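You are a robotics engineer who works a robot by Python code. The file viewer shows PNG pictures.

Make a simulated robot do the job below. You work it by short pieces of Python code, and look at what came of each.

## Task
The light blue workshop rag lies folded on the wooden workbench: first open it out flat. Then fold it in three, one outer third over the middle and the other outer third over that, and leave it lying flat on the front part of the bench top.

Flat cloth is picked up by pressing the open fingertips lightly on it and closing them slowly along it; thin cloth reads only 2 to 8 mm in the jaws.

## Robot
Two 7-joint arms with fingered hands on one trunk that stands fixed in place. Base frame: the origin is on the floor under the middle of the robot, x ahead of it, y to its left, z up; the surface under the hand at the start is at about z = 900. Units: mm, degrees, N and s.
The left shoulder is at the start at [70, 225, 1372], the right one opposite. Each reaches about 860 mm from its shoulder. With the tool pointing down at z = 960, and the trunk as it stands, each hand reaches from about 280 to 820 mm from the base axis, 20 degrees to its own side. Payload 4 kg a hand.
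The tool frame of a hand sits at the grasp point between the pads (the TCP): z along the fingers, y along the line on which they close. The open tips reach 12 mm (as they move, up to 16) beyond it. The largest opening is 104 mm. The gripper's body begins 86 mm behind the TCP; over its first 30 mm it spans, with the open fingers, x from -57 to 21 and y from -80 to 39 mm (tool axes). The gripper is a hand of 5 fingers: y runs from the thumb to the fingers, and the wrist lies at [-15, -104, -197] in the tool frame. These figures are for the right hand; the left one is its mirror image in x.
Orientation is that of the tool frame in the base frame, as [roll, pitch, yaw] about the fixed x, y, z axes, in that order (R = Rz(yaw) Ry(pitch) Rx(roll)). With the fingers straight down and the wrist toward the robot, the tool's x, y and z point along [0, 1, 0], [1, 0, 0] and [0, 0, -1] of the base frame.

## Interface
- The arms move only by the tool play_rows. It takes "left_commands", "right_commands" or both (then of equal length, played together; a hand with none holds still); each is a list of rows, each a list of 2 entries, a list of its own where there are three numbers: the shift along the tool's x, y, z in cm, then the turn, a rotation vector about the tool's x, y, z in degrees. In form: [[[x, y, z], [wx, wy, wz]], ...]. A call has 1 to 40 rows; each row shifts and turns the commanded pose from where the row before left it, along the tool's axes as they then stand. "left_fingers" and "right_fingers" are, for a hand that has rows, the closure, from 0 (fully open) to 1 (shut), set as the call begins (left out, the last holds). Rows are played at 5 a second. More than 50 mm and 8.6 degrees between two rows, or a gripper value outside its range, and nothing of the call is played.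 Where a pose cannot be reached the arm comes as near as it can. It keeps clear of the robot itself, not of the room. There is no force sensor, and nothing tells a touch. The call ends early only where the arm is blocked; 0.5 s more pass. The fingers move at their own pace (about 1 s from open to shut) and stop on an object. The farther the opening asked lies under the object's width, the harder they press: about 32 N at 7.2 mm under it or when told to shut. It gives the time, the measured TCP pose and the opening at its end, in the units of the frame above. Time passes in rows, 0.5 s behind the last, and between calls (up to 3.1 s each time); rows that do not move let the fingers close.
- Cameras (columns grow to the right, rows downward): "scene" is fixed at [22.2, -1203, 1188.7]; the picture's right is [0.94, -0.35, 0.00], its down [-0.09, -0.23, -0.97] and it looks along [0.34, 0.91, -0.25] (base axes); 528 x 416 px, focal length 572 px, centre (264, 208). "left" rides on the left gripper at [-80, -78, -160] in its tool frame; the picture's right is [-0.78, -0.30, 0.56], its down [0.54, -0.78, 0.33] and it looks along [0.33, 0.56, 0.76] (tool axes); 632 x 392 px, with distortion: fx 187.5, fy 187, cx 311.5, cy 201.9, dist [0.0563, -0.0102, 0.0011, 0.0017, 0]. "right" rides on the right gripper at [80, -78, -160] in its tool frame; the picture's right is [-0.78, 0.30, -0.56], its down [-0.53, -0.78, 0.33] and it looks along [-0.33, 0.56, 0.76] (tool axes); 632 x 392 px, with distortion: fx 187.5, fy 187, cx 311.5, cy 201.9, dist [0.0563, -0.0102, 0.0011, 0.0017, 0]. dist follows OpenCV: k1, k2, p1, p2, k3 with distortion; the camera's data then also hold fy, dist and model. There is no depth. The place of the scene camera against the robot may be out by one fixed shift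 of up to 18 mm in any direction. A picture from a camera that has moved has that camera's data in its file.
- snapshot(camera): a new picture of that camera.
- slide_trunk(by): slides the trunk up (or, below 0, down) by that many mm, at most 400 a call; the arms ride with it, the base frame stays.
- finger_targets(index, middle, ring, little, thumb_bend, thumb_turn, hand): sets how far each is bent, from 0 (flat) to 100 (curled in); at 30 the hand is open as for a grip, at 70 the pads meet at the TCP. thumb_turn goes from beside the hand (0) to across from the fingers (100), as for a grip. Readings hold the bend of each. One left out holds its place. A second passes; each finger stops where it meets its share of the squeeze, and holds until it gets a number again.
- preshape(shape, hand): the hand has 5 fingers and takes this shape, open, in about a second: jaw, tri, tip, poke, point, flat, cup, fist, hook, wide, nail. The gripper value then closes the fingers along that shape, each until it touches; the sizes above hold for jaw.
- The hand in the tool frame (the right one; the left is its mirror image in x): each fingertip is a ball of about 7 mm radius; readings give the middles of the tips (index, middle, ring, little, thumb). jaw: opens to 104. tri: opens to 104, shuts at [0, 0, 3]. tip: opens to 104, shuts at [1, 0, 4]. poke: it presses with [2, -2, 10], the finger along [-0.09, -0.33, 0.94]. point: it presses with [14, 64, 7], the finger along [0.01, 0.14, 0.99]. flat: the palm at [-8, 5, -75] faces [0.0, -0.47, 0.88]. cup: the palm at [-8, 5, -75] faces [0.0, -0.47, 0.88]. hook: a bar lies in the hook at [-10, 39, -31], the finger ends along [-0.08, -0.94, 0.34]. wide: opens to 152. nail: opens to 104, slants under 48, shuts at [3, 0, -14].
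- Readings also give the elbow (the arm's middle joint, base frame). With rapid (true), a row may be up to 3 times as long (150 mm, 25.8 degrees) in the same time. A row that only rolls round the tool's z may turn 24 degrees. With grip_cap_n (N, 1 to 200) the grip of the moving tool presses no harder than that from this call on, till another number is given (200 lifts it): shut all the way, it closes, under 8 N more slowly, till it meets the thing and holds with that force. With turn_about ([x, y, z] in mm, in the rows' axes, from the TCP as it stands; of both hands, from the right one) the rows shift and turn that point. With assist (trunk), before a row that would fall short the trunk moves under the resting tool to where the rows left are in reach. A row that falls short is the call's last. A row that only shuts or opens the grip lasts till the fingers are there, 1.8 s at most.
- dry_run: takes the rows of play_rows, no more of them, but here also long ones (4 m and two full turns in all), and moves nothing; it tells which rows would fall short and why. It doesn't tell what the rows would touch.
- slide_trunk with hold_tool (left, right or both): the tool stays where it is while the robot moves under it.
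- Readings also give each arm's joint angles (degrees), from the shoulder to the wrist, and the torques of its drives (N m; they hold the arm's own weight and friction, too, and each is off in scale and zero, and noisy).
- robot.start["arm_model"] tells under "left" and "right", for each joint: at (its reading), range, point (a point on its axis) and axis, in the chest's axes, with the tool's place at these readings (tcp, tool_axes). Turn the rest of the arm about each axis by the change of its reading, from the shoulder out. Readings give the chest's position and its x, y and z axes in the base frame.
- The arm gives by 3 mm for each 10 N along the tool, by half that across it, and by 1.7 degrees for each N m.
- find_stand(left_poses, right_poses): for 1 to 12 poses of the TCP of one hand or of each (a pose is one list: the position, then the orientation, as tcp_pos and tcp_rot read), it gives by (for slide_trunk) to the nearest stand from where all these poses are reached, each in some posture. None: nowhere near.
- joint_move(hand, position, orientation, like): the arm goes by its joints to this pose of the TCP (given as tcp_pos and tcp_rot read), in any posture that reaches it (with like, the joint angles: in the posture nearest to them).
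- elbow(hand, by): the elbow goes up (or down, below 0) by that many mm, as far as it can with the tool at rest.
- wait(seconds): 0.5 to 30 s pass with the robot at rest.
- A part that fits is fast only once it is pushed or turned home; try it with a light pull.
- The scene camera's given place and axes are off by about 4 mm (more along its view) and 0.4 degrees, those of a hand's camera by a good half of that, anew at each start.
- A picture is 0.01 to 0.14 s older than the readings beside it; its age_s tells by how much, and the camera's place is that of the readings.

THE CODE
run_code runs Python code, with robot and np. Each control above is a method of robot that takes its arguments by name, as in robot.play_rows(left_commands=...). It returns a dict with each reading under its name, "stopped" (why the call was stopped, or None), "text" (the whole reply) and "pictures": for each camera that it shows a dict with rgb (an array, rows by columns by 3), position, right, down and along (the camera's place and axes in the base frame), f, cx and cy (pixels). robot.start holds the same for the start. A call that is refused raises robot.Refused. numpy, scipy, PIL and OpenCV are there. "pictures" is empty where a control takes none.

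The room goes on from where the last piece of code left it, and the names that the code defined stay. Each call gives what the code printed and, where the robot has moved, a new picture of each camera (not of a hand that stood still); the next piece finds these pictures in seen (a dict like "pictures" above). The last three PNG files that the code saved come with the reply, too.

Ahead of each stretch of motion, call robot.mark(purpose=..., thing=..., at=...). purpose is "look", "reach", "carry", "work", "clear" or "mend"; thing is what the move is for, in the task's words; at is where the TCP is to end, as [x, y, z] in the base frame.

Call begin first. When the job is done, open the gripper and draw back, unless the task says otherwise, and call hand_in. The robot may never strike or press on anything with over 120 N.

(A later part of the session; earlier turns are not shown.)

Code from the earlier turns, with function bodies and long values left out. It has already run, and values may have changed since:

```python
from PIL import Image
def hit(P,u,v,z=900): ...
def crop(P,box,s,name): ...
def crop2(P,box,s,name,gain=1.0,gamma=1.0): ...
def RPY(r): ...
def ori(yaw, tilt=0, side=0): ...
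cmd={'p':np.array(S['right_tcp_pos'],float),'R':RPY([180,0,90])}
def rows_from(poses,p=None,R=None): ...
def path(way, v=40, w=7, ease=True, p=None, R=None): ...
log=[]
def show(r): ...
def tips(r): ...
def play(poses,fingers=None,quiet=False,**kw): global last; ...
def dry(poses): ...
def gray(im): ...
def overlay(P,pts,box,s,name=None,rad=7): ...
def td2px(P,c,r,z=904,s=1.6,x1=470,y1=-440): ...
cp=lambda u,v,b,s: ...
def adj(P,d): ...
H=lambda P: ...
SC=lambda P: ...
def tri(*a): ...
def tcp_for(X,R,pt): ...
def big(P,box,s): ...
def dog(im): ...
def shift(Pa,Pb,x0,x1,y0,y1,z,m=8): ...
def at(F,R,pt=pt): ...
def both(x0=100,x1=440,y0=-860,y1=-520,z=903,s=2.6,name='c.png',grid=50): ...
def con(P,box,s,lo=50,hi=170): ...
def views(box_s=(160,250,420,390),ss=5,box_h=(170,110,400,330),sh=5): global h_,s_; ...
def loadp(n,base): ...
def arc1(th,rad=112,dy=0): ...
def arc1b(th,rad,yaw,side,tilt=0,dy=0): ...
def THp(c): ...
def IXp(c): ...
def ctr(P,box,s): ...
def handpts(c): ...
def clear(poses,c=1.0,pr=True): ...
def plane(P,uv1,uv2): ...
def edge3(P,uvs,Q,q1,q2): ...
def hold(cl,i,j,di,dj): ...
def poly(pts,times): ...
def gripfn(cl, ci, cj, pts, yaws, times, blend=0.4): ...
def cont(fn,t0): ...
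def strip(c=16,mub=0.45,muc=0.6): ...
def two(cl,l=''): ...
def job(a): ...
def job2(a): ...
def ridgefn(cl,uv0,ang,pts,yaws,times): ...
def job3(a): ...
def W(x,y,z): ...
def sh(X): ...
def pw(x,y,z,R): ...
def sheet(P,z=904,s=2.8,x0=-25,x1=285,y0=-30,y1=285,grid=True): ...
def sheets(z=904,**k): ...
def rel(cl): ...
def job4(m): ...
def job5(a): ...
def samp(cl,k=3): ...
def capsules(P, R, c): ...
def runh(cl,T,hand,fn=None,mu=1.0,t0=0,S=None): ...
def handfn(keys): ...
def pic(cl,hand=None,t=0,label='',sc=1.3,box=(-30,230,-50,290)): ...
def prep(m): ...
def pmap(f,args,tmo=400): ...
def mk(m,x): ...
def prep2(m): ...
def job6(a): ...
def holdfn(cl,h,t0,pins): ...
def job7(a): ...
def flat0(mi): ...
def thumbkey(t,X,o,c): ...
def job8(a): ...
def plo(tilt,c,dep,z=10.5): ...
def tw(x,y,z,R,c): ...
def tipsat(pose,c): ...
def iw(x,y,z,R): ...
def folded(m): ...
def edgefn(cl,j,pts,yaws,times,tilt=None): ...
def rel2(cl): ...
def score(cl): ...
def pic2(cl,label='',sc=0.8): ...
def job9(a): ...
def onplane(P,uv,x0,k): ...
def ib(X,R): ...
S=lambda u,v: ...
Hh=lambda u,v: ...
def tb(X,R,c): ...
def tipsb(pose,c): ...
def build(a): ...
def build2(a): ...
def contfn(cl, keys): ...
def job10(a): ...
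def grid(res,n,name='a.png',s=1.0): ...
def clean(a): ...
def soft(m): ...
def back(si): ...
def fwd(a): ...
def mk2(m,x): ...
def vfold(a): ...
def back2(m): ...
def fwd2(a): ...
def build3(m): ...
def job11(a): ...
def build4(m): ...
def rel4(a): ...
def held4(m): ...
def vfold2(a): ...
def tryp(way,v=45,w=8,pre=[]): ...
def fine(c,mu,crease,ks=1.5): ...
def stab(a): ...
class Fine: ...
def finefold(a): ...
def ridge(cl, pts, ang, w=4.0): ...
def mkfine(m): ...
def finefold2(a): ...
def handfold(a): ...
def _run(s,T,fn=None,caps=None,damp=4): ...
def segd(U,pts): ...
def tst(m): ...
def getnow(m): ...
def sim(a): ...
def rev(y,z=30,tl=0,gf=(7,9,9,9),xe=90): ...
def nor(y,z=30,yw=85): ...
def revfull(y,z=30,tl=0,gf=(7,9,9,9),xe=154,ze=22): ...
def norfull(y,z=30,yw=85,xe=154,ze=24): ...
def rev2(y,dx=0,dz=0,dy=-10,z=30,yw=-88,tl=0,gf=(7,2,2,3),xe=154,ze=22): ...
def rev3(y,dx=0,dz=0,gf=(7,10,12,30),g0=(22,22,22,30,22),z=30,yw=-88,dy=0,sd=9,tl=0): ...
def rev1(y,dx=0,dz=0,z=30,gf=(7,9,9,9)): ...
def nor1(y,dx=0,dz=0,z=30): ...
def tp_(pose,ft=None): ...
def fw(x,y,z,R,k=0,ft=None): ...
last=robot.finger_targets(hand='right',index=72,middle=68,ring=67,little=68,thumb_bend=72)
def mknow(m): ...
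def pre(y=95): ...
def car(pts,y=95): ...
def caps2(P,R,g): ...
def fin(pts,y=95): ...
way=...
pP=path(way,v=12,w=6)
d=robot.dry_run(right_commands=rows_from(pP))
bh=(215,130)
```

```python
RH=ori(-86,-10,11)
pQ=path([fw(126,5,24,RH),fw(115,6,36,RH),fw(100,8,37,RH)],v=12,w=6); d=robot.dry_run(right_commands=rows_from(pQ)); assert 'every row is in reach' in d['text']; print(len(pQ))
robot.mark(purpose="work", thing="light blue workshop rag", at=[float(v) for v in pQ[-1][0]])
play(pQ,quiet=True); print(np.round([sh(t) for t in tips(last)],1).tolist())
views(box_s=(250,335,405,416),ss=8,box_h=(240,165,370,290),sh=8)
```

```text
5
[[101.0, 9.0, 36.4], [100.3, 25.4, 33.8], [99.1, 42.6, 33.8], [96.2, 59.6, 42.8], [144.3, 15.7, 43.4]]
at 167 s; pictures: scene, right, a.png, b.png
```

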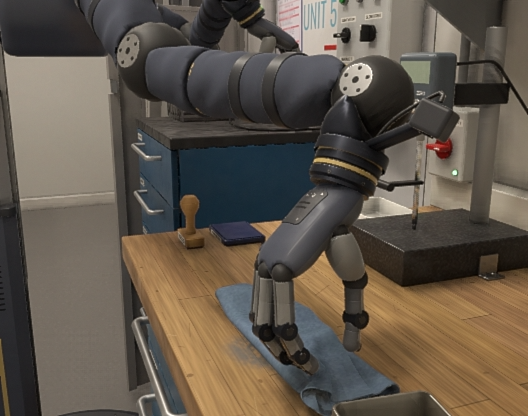

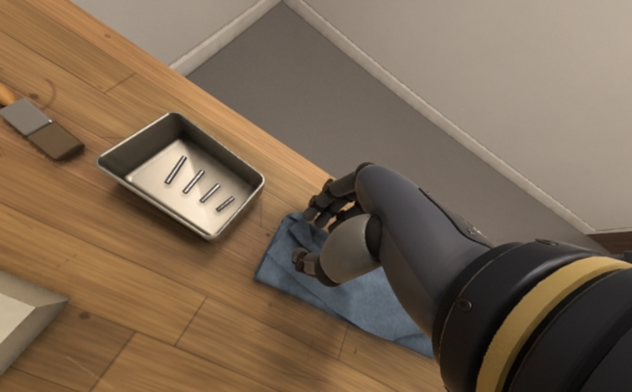

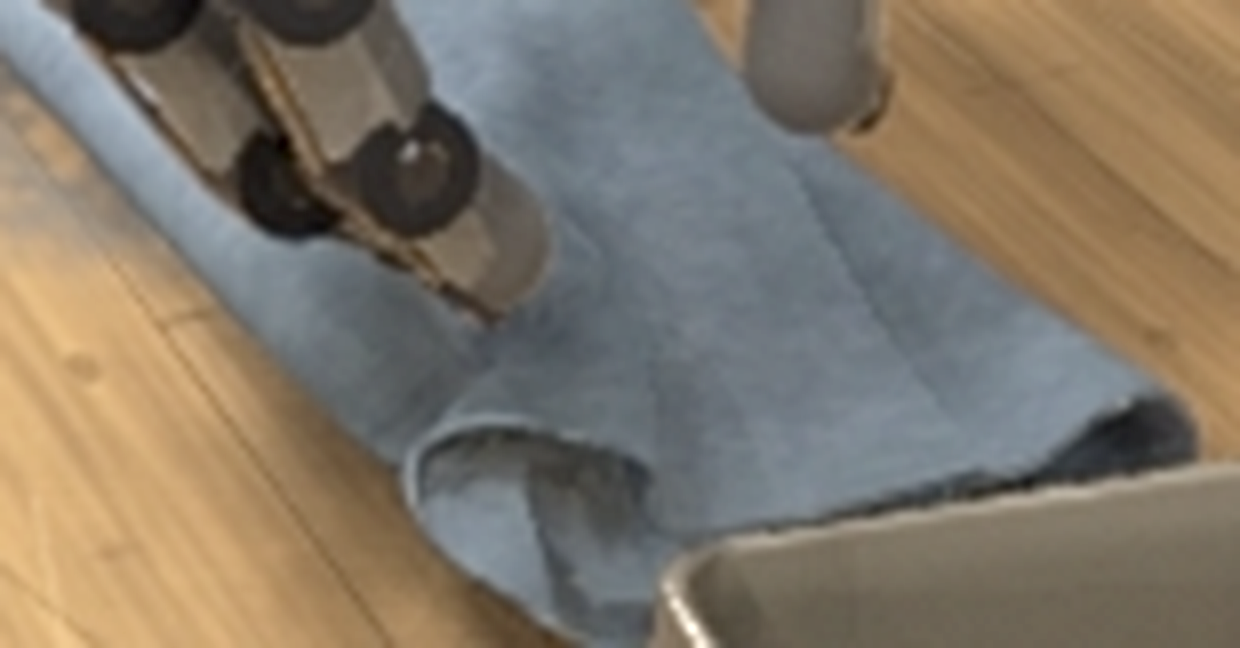

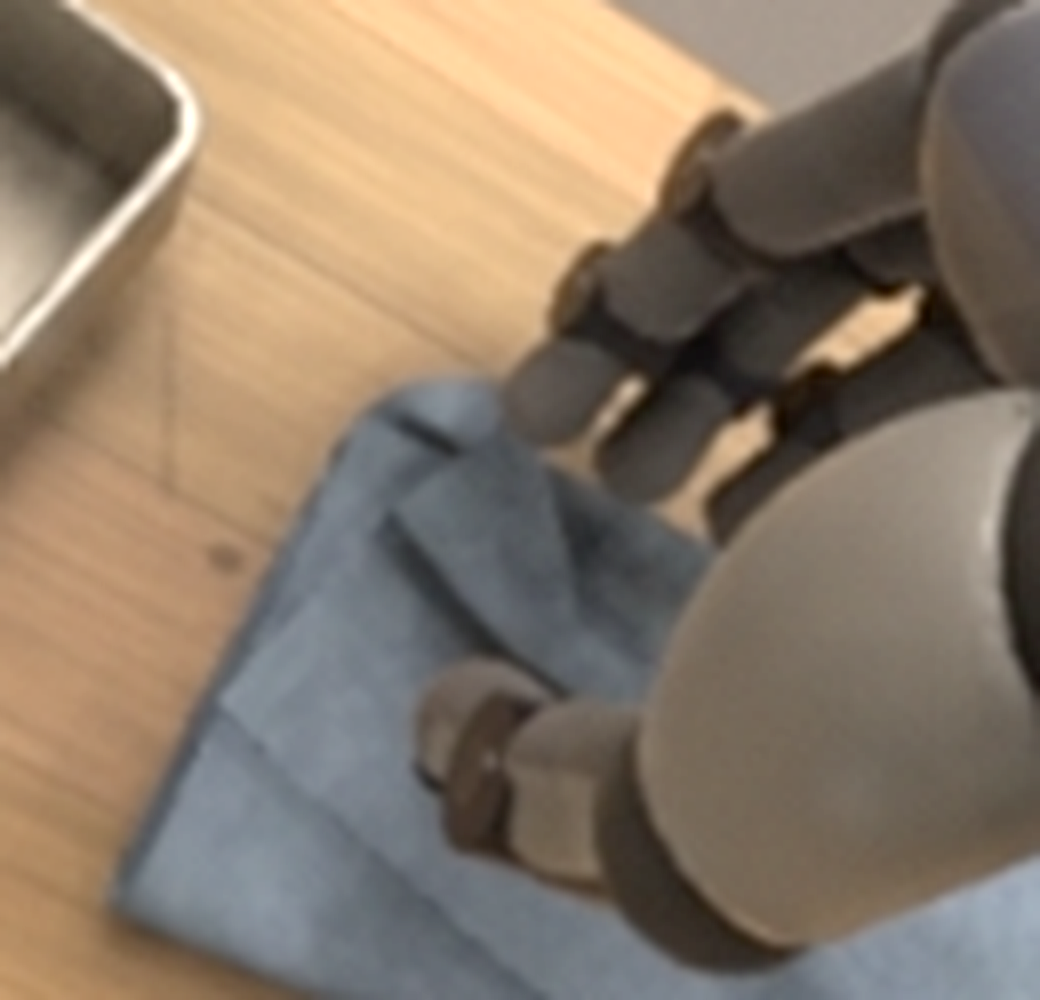

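```python
for tl,sd in ((-12,8),(-15,7),(-18,7)):
    RI=ori(-95,tl,sd)
    pR=path([fw(101,9,28,ori(-92,(tl-10)/2,9)),fw(96,8,18,RI),fw(94,7,10,RI)],v=9,w=5); d=robot.dry_run(right_commands=rows_from(pR))
    print(tl,sd,len(pR),d['text'][:40],tp_(pR[-1]).tolist())
    if 'every row is in reach' in d['text']: break
assert 'every row is in reach' in d['text']
robot.mark(purpose="work", thing="light blue workshop rag", at=[float(v) for v in pR[-1][0]])
play(pR); print(np.round([sh(t) for t in tips(last)],1).tolist())
views(box_s=(250,335,405,416),ss=8,box_h=(240,165,370,290),sh=8)
```

```text
-12 8 5 every row is in reach
right fingertips a [[94.0, 7.0, 10.0], [95.9, 23.0, 7.5], [97.1, 40.6, 9.0], [96.3, 57.5, 18.7], [137.6, 7.0, 18.8]]
t 168.7 stopped None tcp [212.3, -820.0, 925.1] [-168.0, -8.0, -96.5] w 31.0 cmd [ 211.3 -823.3  919.7]
  joints [37.6, 59.3, 35.3, 4.6, -13.9, -77.4, 126.7] elbow [180.1, -514.7, 1260.6] chest [-0.3, -0.7, 1372.9]
  torq [6.48, 16.49, -0.38, 5.42, -0.42, -0.18, -0.16] bend [59.0, 59.0, 59.0, 59.0, 57.0, 100.0]
  tips(base) [[191.7, -824.6, 917.5], [192.8, -808.2, 915.6], [193.4, -790.9, 916.4], [192.0, -774.0, 926.0], [235.2, -822.8, 926.2]]
[[95.1, 10.2, 15.5], [96.9, 26.6, 13.6], [98.2, 43.8, 14.4], [97.4, 60.8, 24.0], [138.7, 10.4, 24.2]]
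at 169 s; pictures: scene, right, a.png, b.png
```

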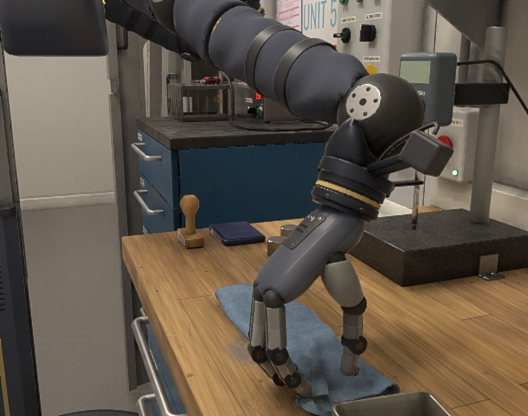

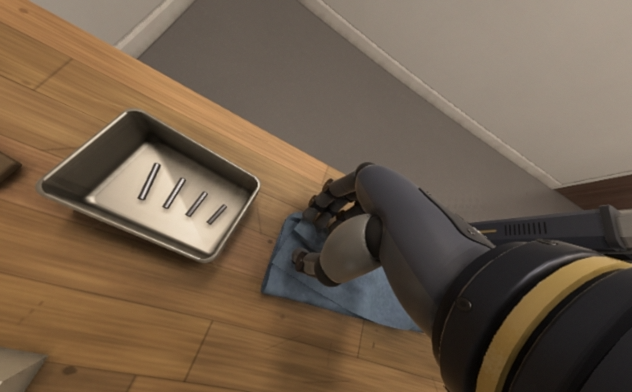

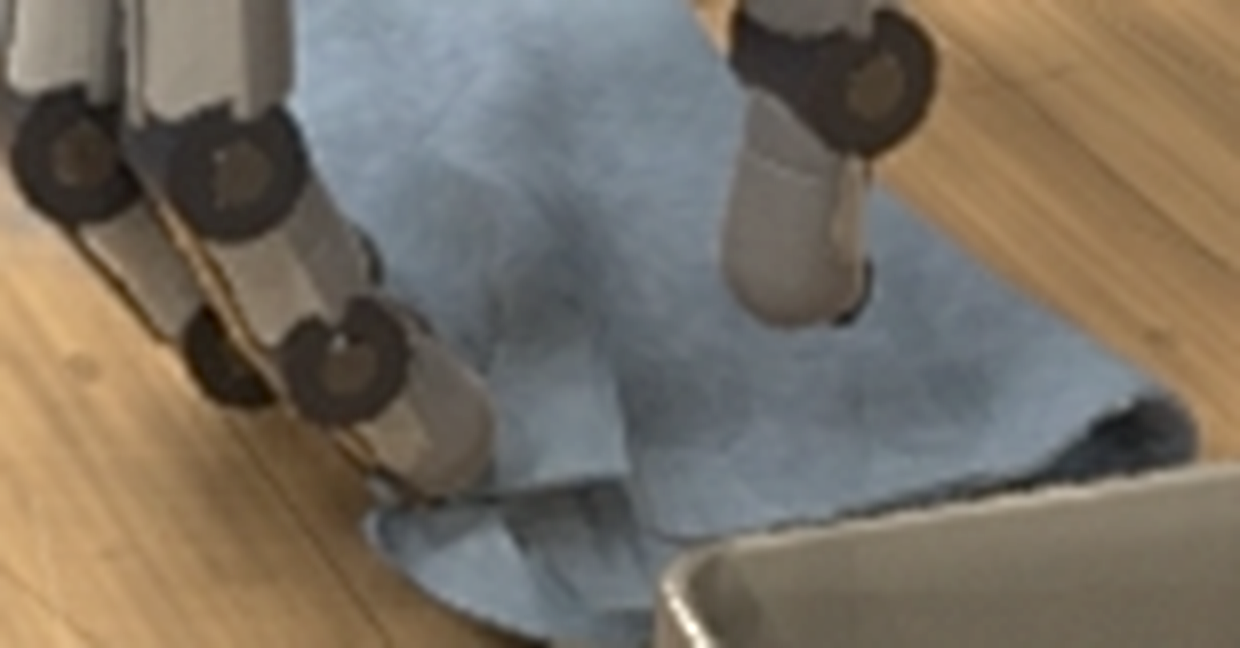

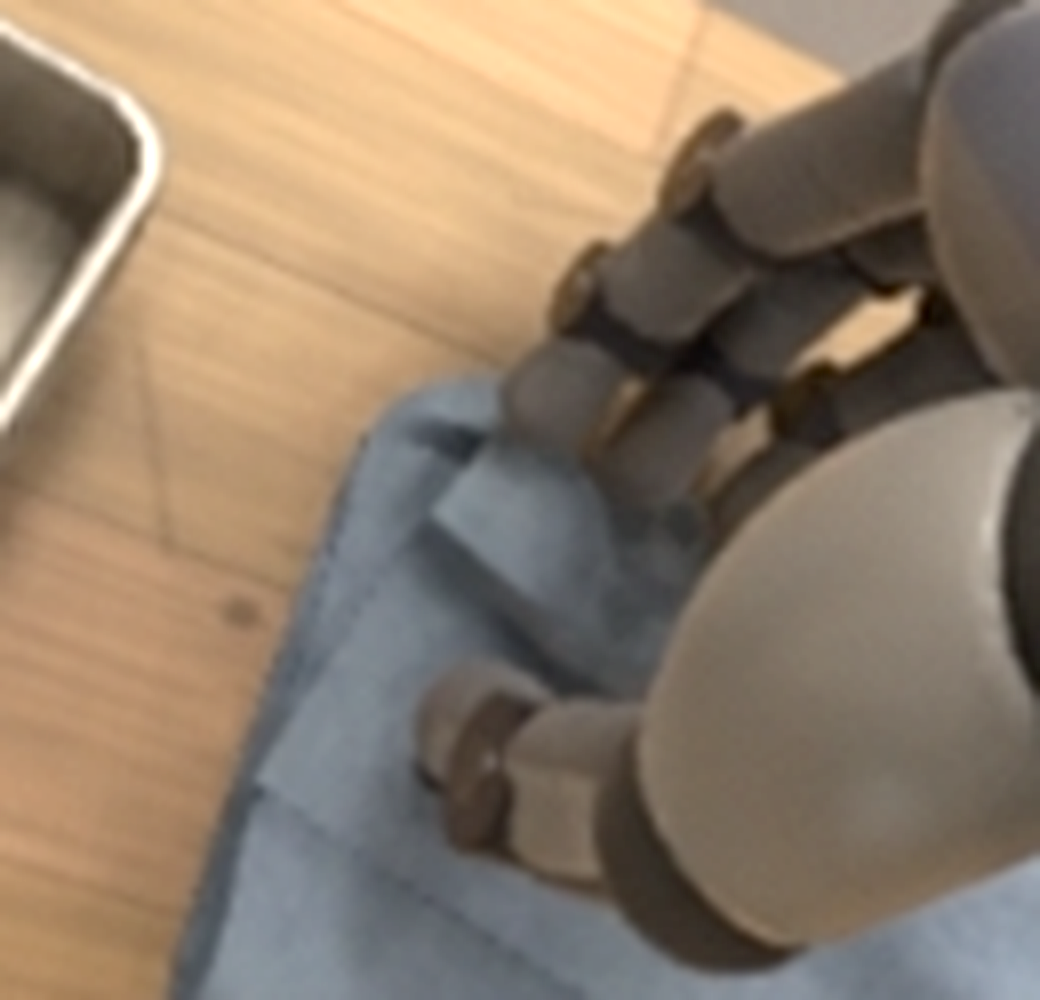

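```python
Rm=RPY(last['right_tcp_rot']); pm=np.array(last['right_tcp_pos'])
def wr(pose): p,R=pose; return np.linalg.norm(p+R.apply([-15,-104,-197])-np.array([70,-225,1372.5]))
print('now',wr((pm,Rm)),wr((cmd['p'],cmd['R'])))
for yw,tl,sd,y in [(-86,-3,15,12),(-86,-3,18,12),(-80,-3,15,12),(-80,-4,12,14),(-74,-4,12,14),(-70,-4,10,14),(-86,-5,16,16),(-95,-22,8,9)]:
    P=fw(95,y,10.5,ori(yw,tl,sd)); t=tp_(P)
    print(yw,tl,sd,y,round(wr(P)),t[1],t[2],t[4])
```

```text
now 640.49522262504 645.5432437288139
-86 -3 15 12 626 [94.1 27.7  6.1] [92.9 45.3  5.6] [138.9  18.8  11.8]
-86 -3 18 12 619 [94.2 27.4  5.2] [93.  45.1  3.9] [138.9  18.7  11.5]
-80 -3 15 12 614 [92.5 27.5  6.1] [89.4 44.9  5.6] [138.   23.4  11.8]
-80 -4 12 14 618 [92.5 29.7  6.9] [89.4 47.1  7.4] [137.9  25.4  12.8]
-74 -4 12 14 606 [90.9 29.4  6.9] [85.9 46.4  7.4] [136.5  29.8  12.8]
-70 -4 10 14 604 [89.7 29.1  7.4] [83.6 45.7  8.5] [135.2  32.7  13. ]
-86 -5 16 16 617 [94.3 31.6  5.8] [93.1 49.3  5. ] [138.8  22.8  13.2]
-95 -22 8 9 625 [97.4 24.9  8. ] [98.3 42.6  9.4] [136.4   9.3  26.7]
at 169 s; pictures: none, as the robot has not moved
```

```python
RJ=ori(-84,-3.5,12)
pS=path([fw(95,10,15,ori(-88,-8,11)),fw(95,11,11,RJ)],v=5,w=5,ease=False); d=robot.dry_run(right_commands=rows_from(pS)); print(len(pS),[round(wr(q)) for q in pS],d['text'][:60],tp_(pS[-1]).tolist())
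assert 'every row is in reach' in d['text']
robot.mark(purpose="work", thing="light blue workshop rag", at=[float(v) for v in pS[-1][0]])
play(pS); print(np.round([sh(t) for t in tips(last)],1).tolist())
views(box_s=(250,335,405,416),ss=8,box_h=(240,165,370,290),sh=7)
```

```text
3 [636, 629, 629] every row is in reach
right fingertips at the last pose, as  [[95.0, 11.0, 11.0], [93.6, 26.8, 7.4], [91.7, 44.5, 7.9], [89.2, 61.7, 16.7], [138.6, 19.4, 12.9]]
t 169.8 stopped None tcp [213.2, -811.5, 923.5] [-176.6, -11.9, -84.6] w 31.0 cmd [ 211.8 -815.1  917.2]
  joints [18.0, 49.3, 36.4, 33.7, -11.5, -88.5, 122.7] elbow [150.2, -482.8, 1178.5] chest [-0.3, 0.4, 1373.2]
  torq [5.41, 18.35, 1.32, 5.6, -0.62, -0.14, -0.18] bend [59.0, 59.0, 59.0, 59.0, 57.0, 100.0]
  tips(base) [[192.9, -820.2, 919.4], [190.7, -804.0, 916.5], [188.2, -787.0, 916.3], [185.1, -769.9, 925.1], [236.2, -810.1, 921.2]]
[[96.5, 14.6, 17.4], [95.0, 30.9, 14.5], [93.1, 48.0, 14.3], [90.7, 65.2, 23.1], [140.1, 23.0, 19.2]]
at 170 s; pictures: scene, right, a.png, b.png
```

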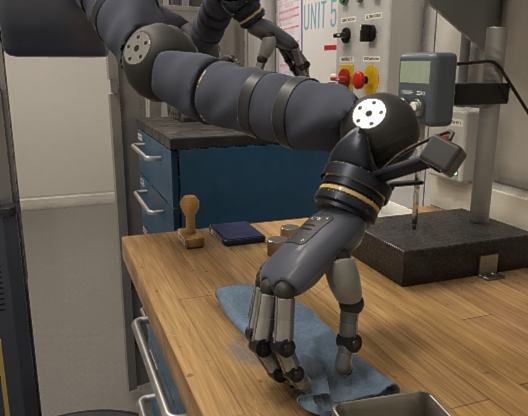

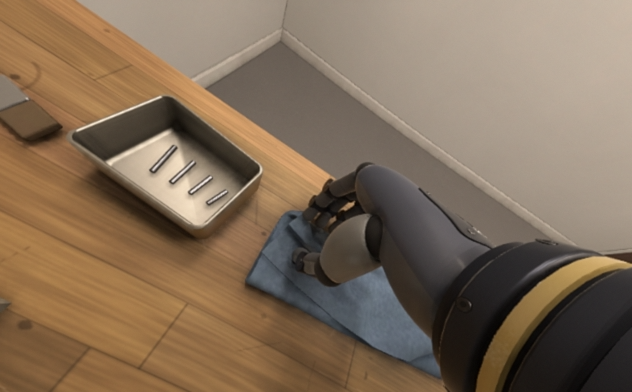

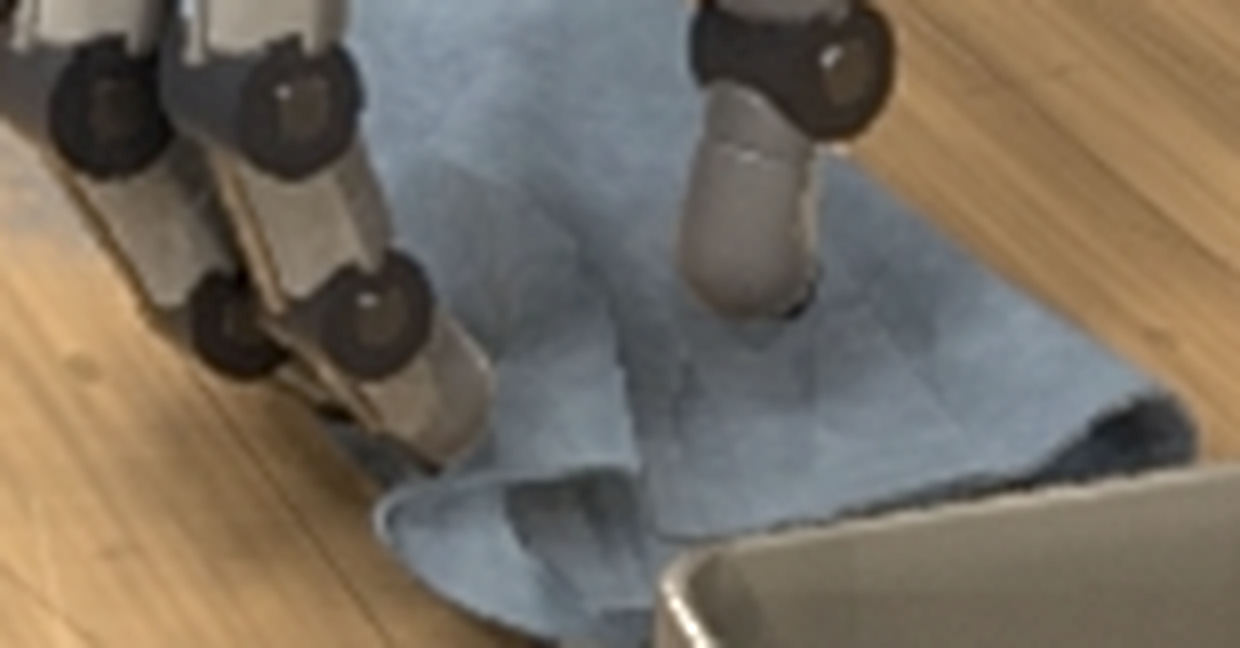

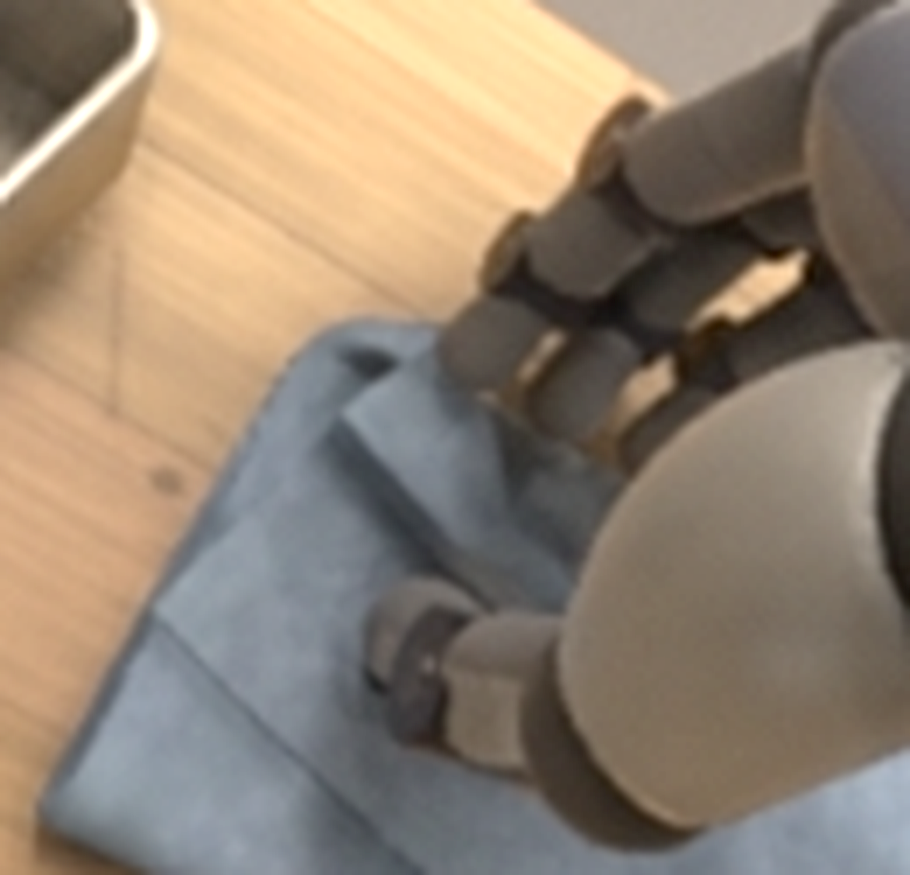

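```python
print(cmd['R'].as_euler('xyz',degrees=True), last['text'][:300])
cmd['p']=cmd['p']+np.array([0.6,2.6,6.0])
pS=path([fw(95,11,11,RJ)],v=4,w=5,ease=False); d=robot.dry_run(right_commands=rows_from(pS)); assert 'every row is in reach' in d['text']
robot.mark(purpose="work", thing="light blue workshop rag", at=[float(v) for v in pS[-1][0]])
play(pS); print(np.round([sh(t) for t in tips(last)],1).tolist())
views(box_s=(250,335,405,416),ss=7,box_h=(240,165,370,290),sh=6)
```

```text
[-176.42200883  -11.97728542  -84.74344364] clock: 169.8
left_tcp_pos: [477.7, -66.4, 1136.4]
left_tcp_rot: [180.0, 0.0, 90.0]
left_grip_width: 103.5
left_shape: jaw
left_bend: [30.0, 30.0, 30.0, 30.0, 30.0, 97.0]
left_fingertips: [[-5.7, 57.5, 2.9], [11.3, 59.1, 3.6], [27.4, 59.4, -0.1], [42.8, 56.7, -18.5], [-0.2, -58.6, 1.7]]
left_joint an
t 170.5 stopped None tcp [212.6, -815.8, 917.0] [-176.5, -11.9, -84.7] w 31.0 cmd [ 211.8 -815.1  917.2]
  joints [19.7, 49.9, 35.6, 30.2, -11.9, -86.2, 123.1] elbow [154.2, -483.1, 1184.1] chest [-0.2, 0.3, 1373.2]
  torq [5.93, 18.09, 0.7, 5.88, -0.73, -0.19, -0.17] bend [59.0, 59.0, 59.0, 59.0, 57.0, 100.0]
  tips(base) [[192.3, -824.5, 912.8], [190.2, -808.3, 909.9], [187.7, -791.2, 909.7], [184.5, -774.1, 918.6], [235.6, -814.5, 914.7]]
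[[95.8, 10.3, 10.8], [94.3, 26.6, 7.9], [92.4, 43.8, 7.7], [89.9, 61.0, 16.6], [139.4, 18.7, 12.7]]
at 171 s; pictures: scene, right, a.png, b.png
```

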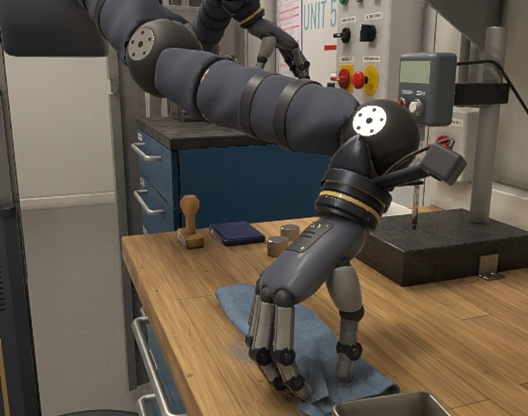

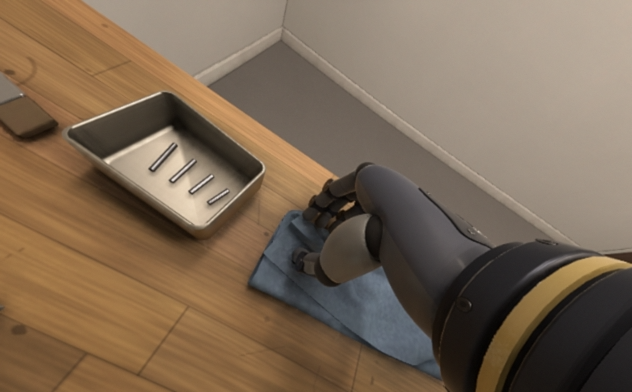

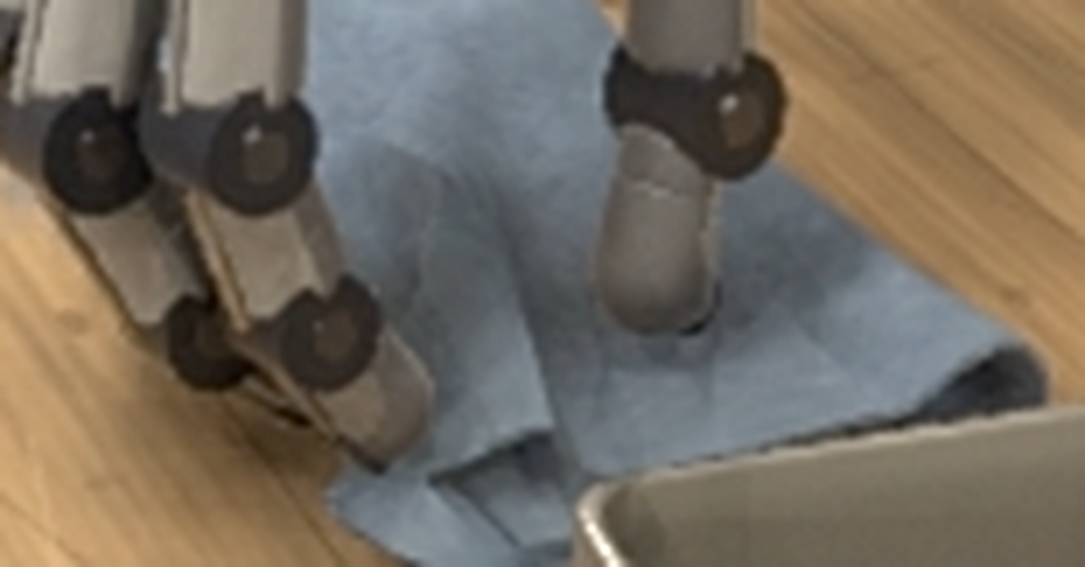

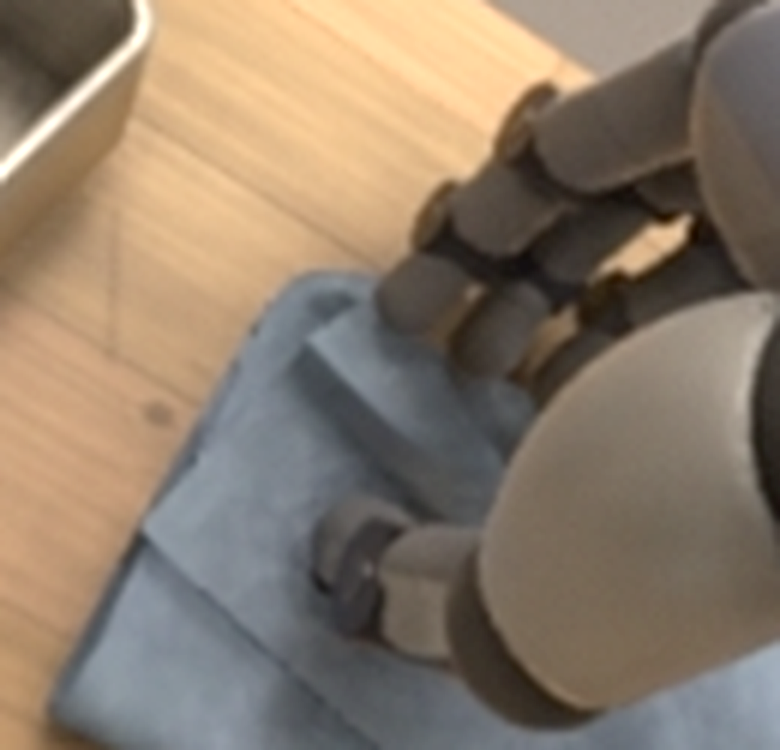

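```python
RK=ori(-81,-2,11)
pS=path([fw(95.5,11.5,9,RK)],v=3,w=4,ease=False); d=robot.dry_run(right_commands=rows_from(pS)); print(len(pS),[round(wr(q)) for q in pS],tp_(pS[-1]).tolist()); assert 'every row is in reach' in d['text'] and wr(pS[-1])<635
robot.mark(purpose="work", thing="light blue workshop rag", at=[float(v) for v in pS[-1][0]])
play(pS); print(np.round([sh(t) for t in tips(last)],1).tolist())
last=robot.finger_targets(hand='right',thumb_bend=47); log.append(last); show(last); print(np.round([sh(t) for t in tips(last)],1).tolist())
views(box_s=(250,335,405,416),ss=7,box_h=(235,165,365,305),sh=6)
```

```text
1 [628] [[95.5, 11.5, 9.0], [93.1, 27.3, 5.7], [90.3, 44.8, 6.5], [87.2, 61.7, 15.6], [138.6, 22.2, 9.9]]
t 171.2 stopped None tcp [213.7, -814.1, 914.7] [-178.1, -11.3, -81.4] w 31.0 cmd [ 211.9 -813.6  914.8]
  joints [18.9, 49.5, 34.7, 30.9, -12.1, -85.8, 120.8] elbow [150.5, -480.5, 1183.6] chest [-0.3, 0.7, 1373.2]
  torq [6.24, 17.66, 1.08, 5.02, -0.54, -0.16, -0.19] bend [59.0, 59.0, 59.0, 59.0, 57.0, 100.0]
  tips(base) [[193.8, -823.8, 911.0], [190.7, -807.7, 908.3], [187.3, -790.8, 908.3], [183.6, -774.0, 917.4], [236.5, -811.6, 911.8]]
[[97.3, 10.9, 9.0], [94.8, 27.2, 6.3], [92.1, 44.2, 6.3], [89.0, 61.2, 15.4], [140.4, 21.6, 9.8]]
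t 172.1 stopped None tcp [213.9, -814.3, 914.6] [-178.1, -11.3, -81.4] w 40.7 cmd [ 211.9 -813.6  914.8]
  joints [19.0, 49.5, 34.7, 30.9, -12.0, -85.8, 120.9] elbow [150.5, -480.5, 1183.6] chest [-0.3, 0.4, 1373.2]
  torq [5.77, 17.38, 0.98, 5.52, -0.58, -0.17, -0.2] bend [63.0, 60.0, 63.0, 63.0, 50.0, 100.0]
  tips(base) [[198.9, -823.0, 912.1], [192.9, -806.7, 909.0], [193.5, -790.1, 908.8], [188.2, -773.3, 918.1], [251.1, -805.7, 912.5]]
[[102.5, 11.6, 10.1], [97.1, 28.0, 7.0], [98.2, 44.7, 6.8], [93.6, 61.6, 16.1], [155.2, 26.9, 10.5]]
at 172 s; pictures: scene, right, a.png, b.png
```

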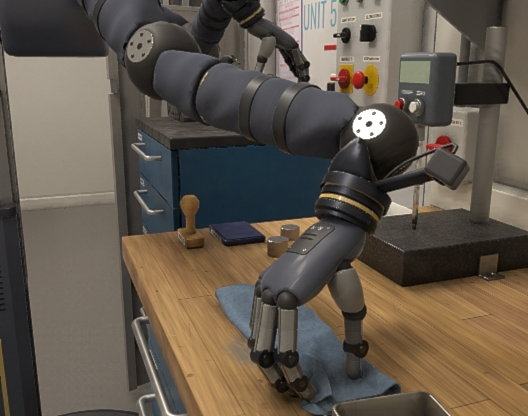

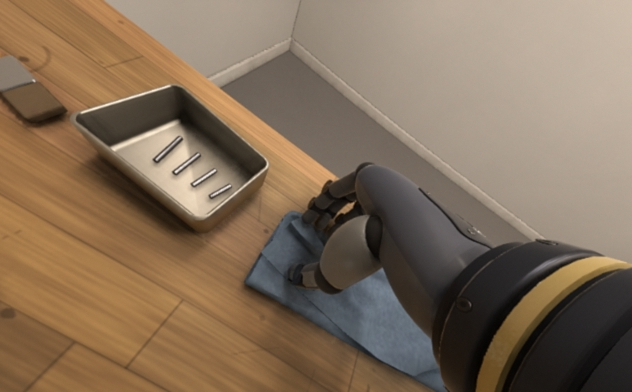

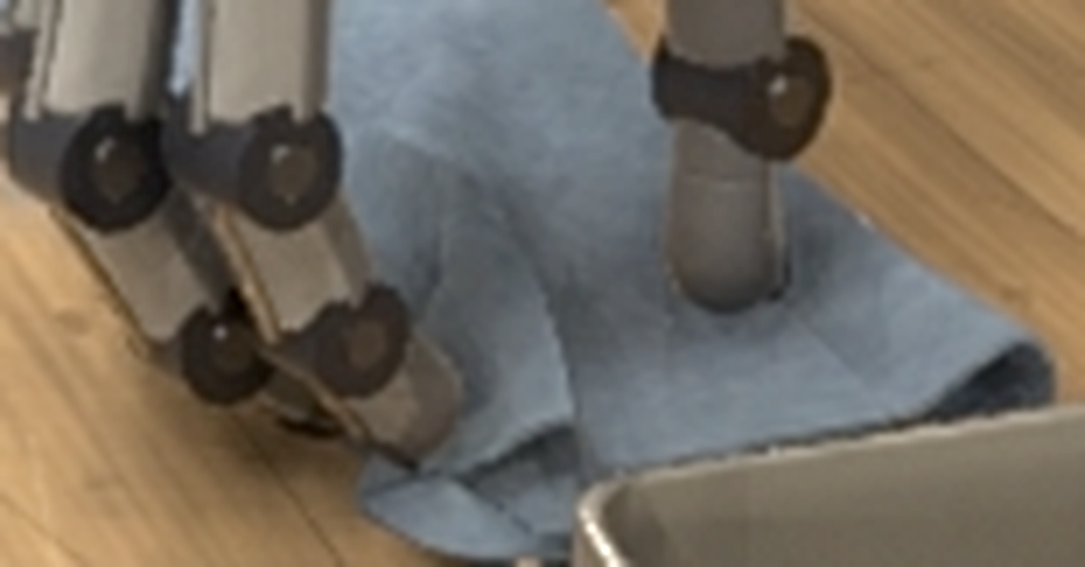

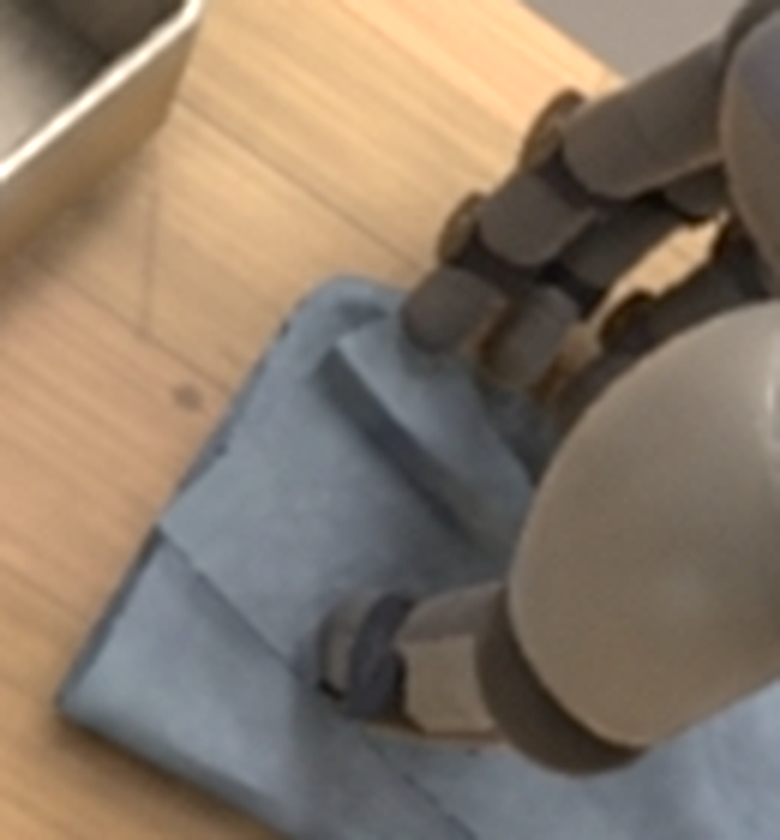

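```python
RL=ori(0,0,0)
p0=[(cmd['p'],cmd['R'])]+[(cmd['p']+np.array([-1.5,0,0.5]),cmd['R'])]
pT=p0+path([pw(113,22,40,ori(-78,-4,11)),pw(118,130,68,ori(-38,-3,6)),pw(122,236,66,RL)],v=40,w=8,p=p0[-1][0],R=p0[-1][1])
d=robot.dry_run(right_commands=rows_from(pT)); print(len(pT),d['text'][:60]); clear(pT,0.6); assert 'every row is in reach' in d['text']
robot.mark(purpose="mend", thing="light blue workshop rag", at=[float(v) for v in pT[-1][0]])
play(pT,fingers=0.62); print(np.round([sh(t) for t in tips(last)],1).tolist())
views(box_s=(195,265,415,416),ss=6,box_h=(200,110,440,300),sh=6)
sheets(910)
```

```text
15 every row is in reach
right fingertips at the last pose, as 
{'tray': (47, (6, 28.3, 4))}
t 175.6 stopped None tcp [205.9, -597.1, 971.2] [-179.8, 0.1, 0.3] w 38.6 cmd [ 206.9 -598.   971.5]
  joints [-38.4, 26.5, 42.4, 119.5, 8.3, -86.2, 70.1] elbow [-98.0, -385.6, 1139.5] chest [-0.3, 0.5, 1373.7]
  torq [-1.51, 9.64, 4.8, 4.71, -0.75, 0.18, -0.21] bend [55.0, 54.0, 55.0, 55.0, 55.0, 100.0]
  tips(base) [[211.2, -623.1, 967.6], [195.7, -624.1, 967.2], [178.1, -624.7, 971.1], [162.8, -626.1, 983.2], [205.9, -569.4, 968.1]]
[[122.4, 210.9, 65.6], [106.9, 210.4, 65.2], [89.3, 210.5, 69.1], [73.9, 209.8, 81.2], [119.2, 264.7, 66.1]]
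at 176 s; pictures: scene, right, a.png, b.png, c.png
```

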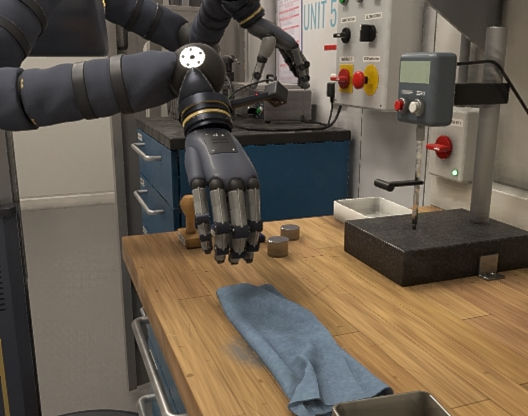

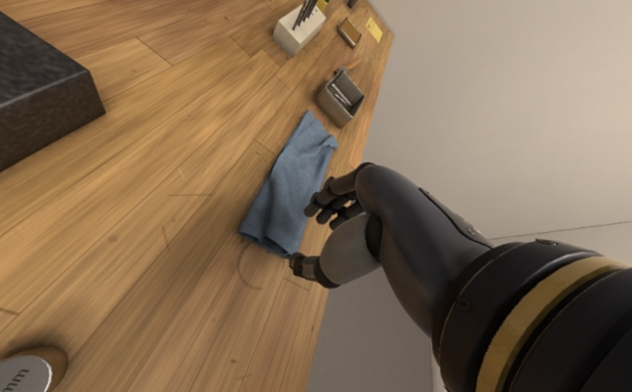

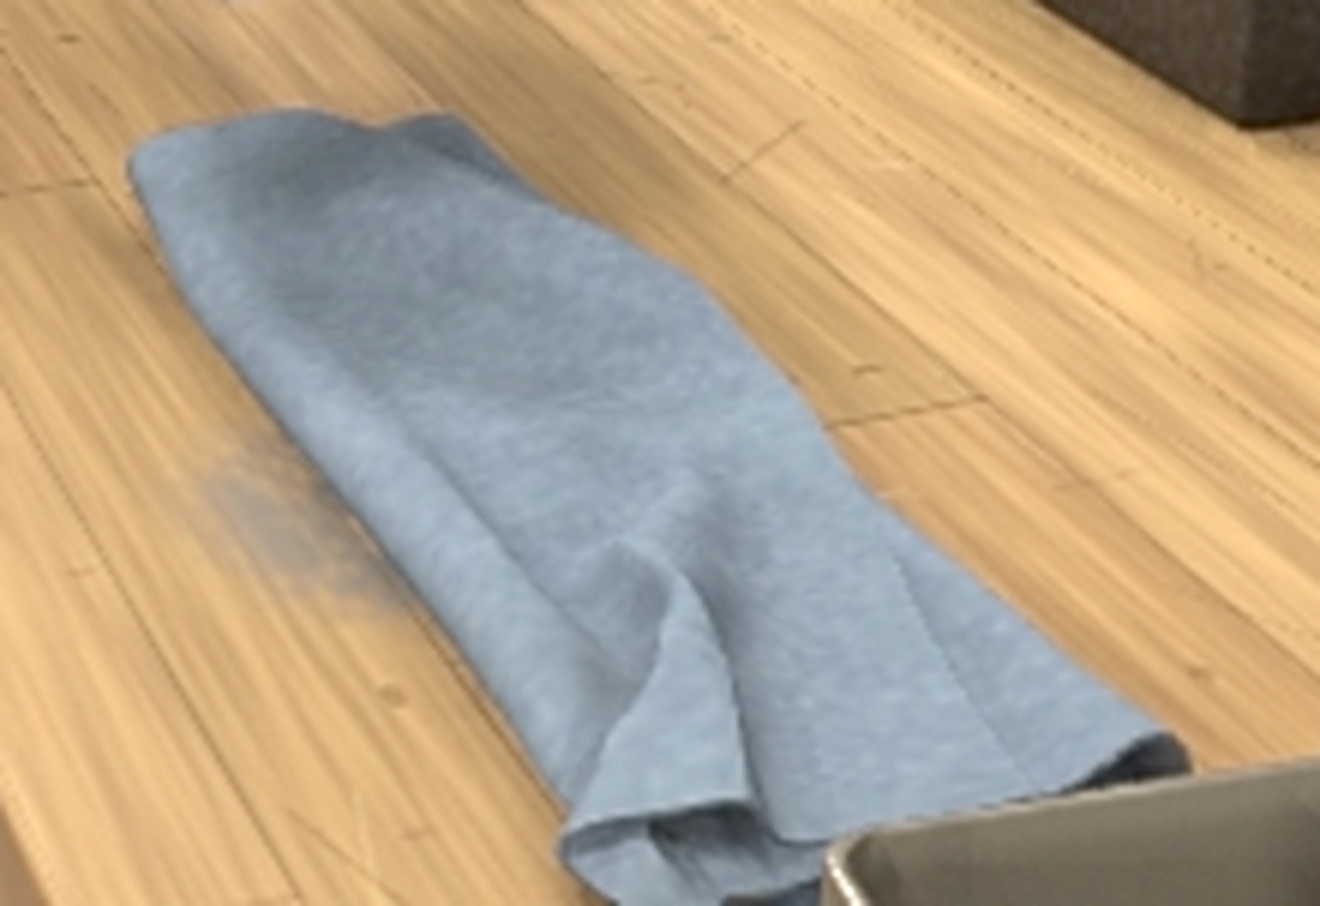

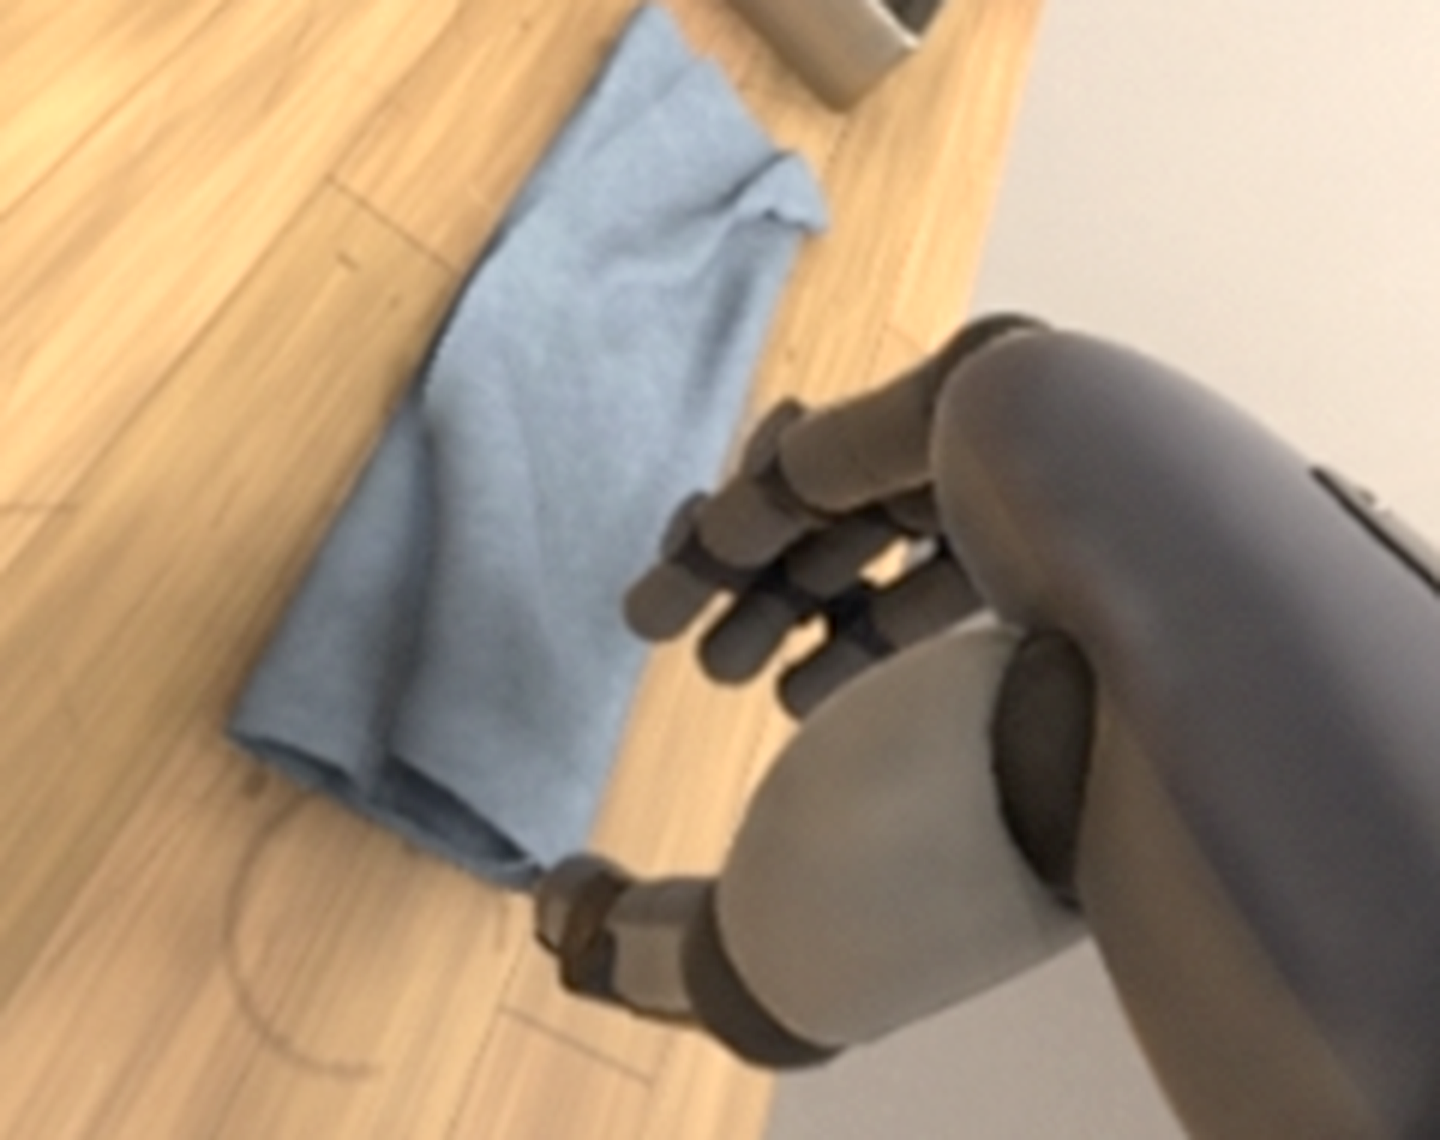

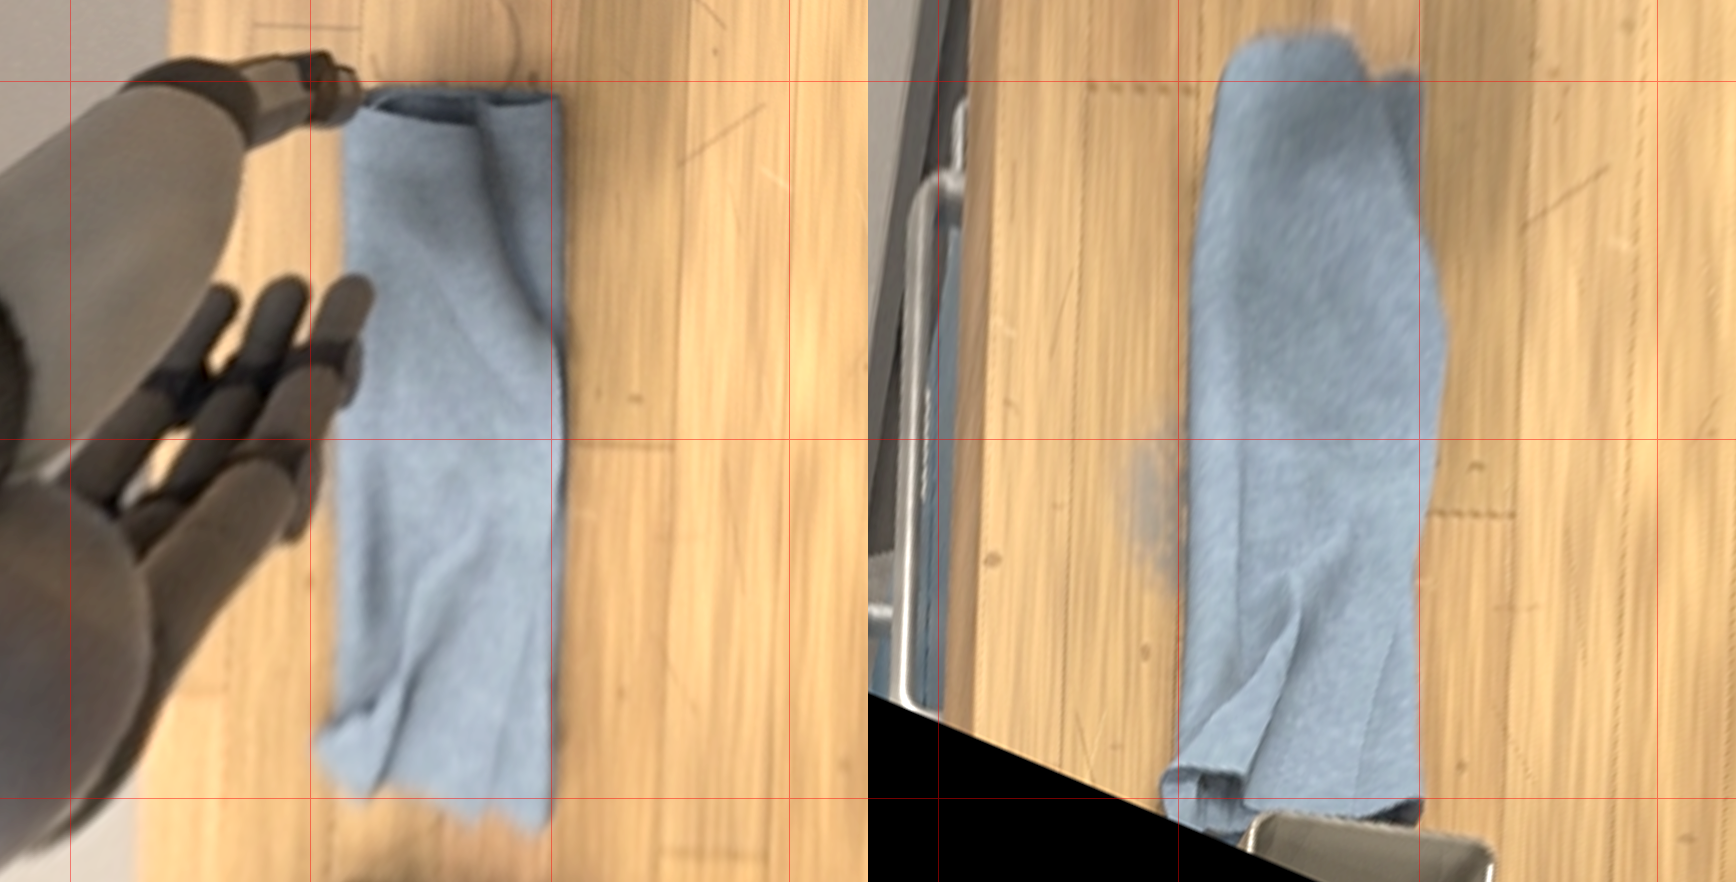

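```python
bh=(230,205); Image.fromarray(con(h_,(230,205,310,268),16,15,150)).save('a.png')
bs=(208,275); Image.fromarray(con(s_,(208,275,300,320),13,50,170)).save('b.png'); print(sh(h_['position']))
```

```text
[200.7 314.9 224.9]
at 176 s; pictures: a.png, b.png
```

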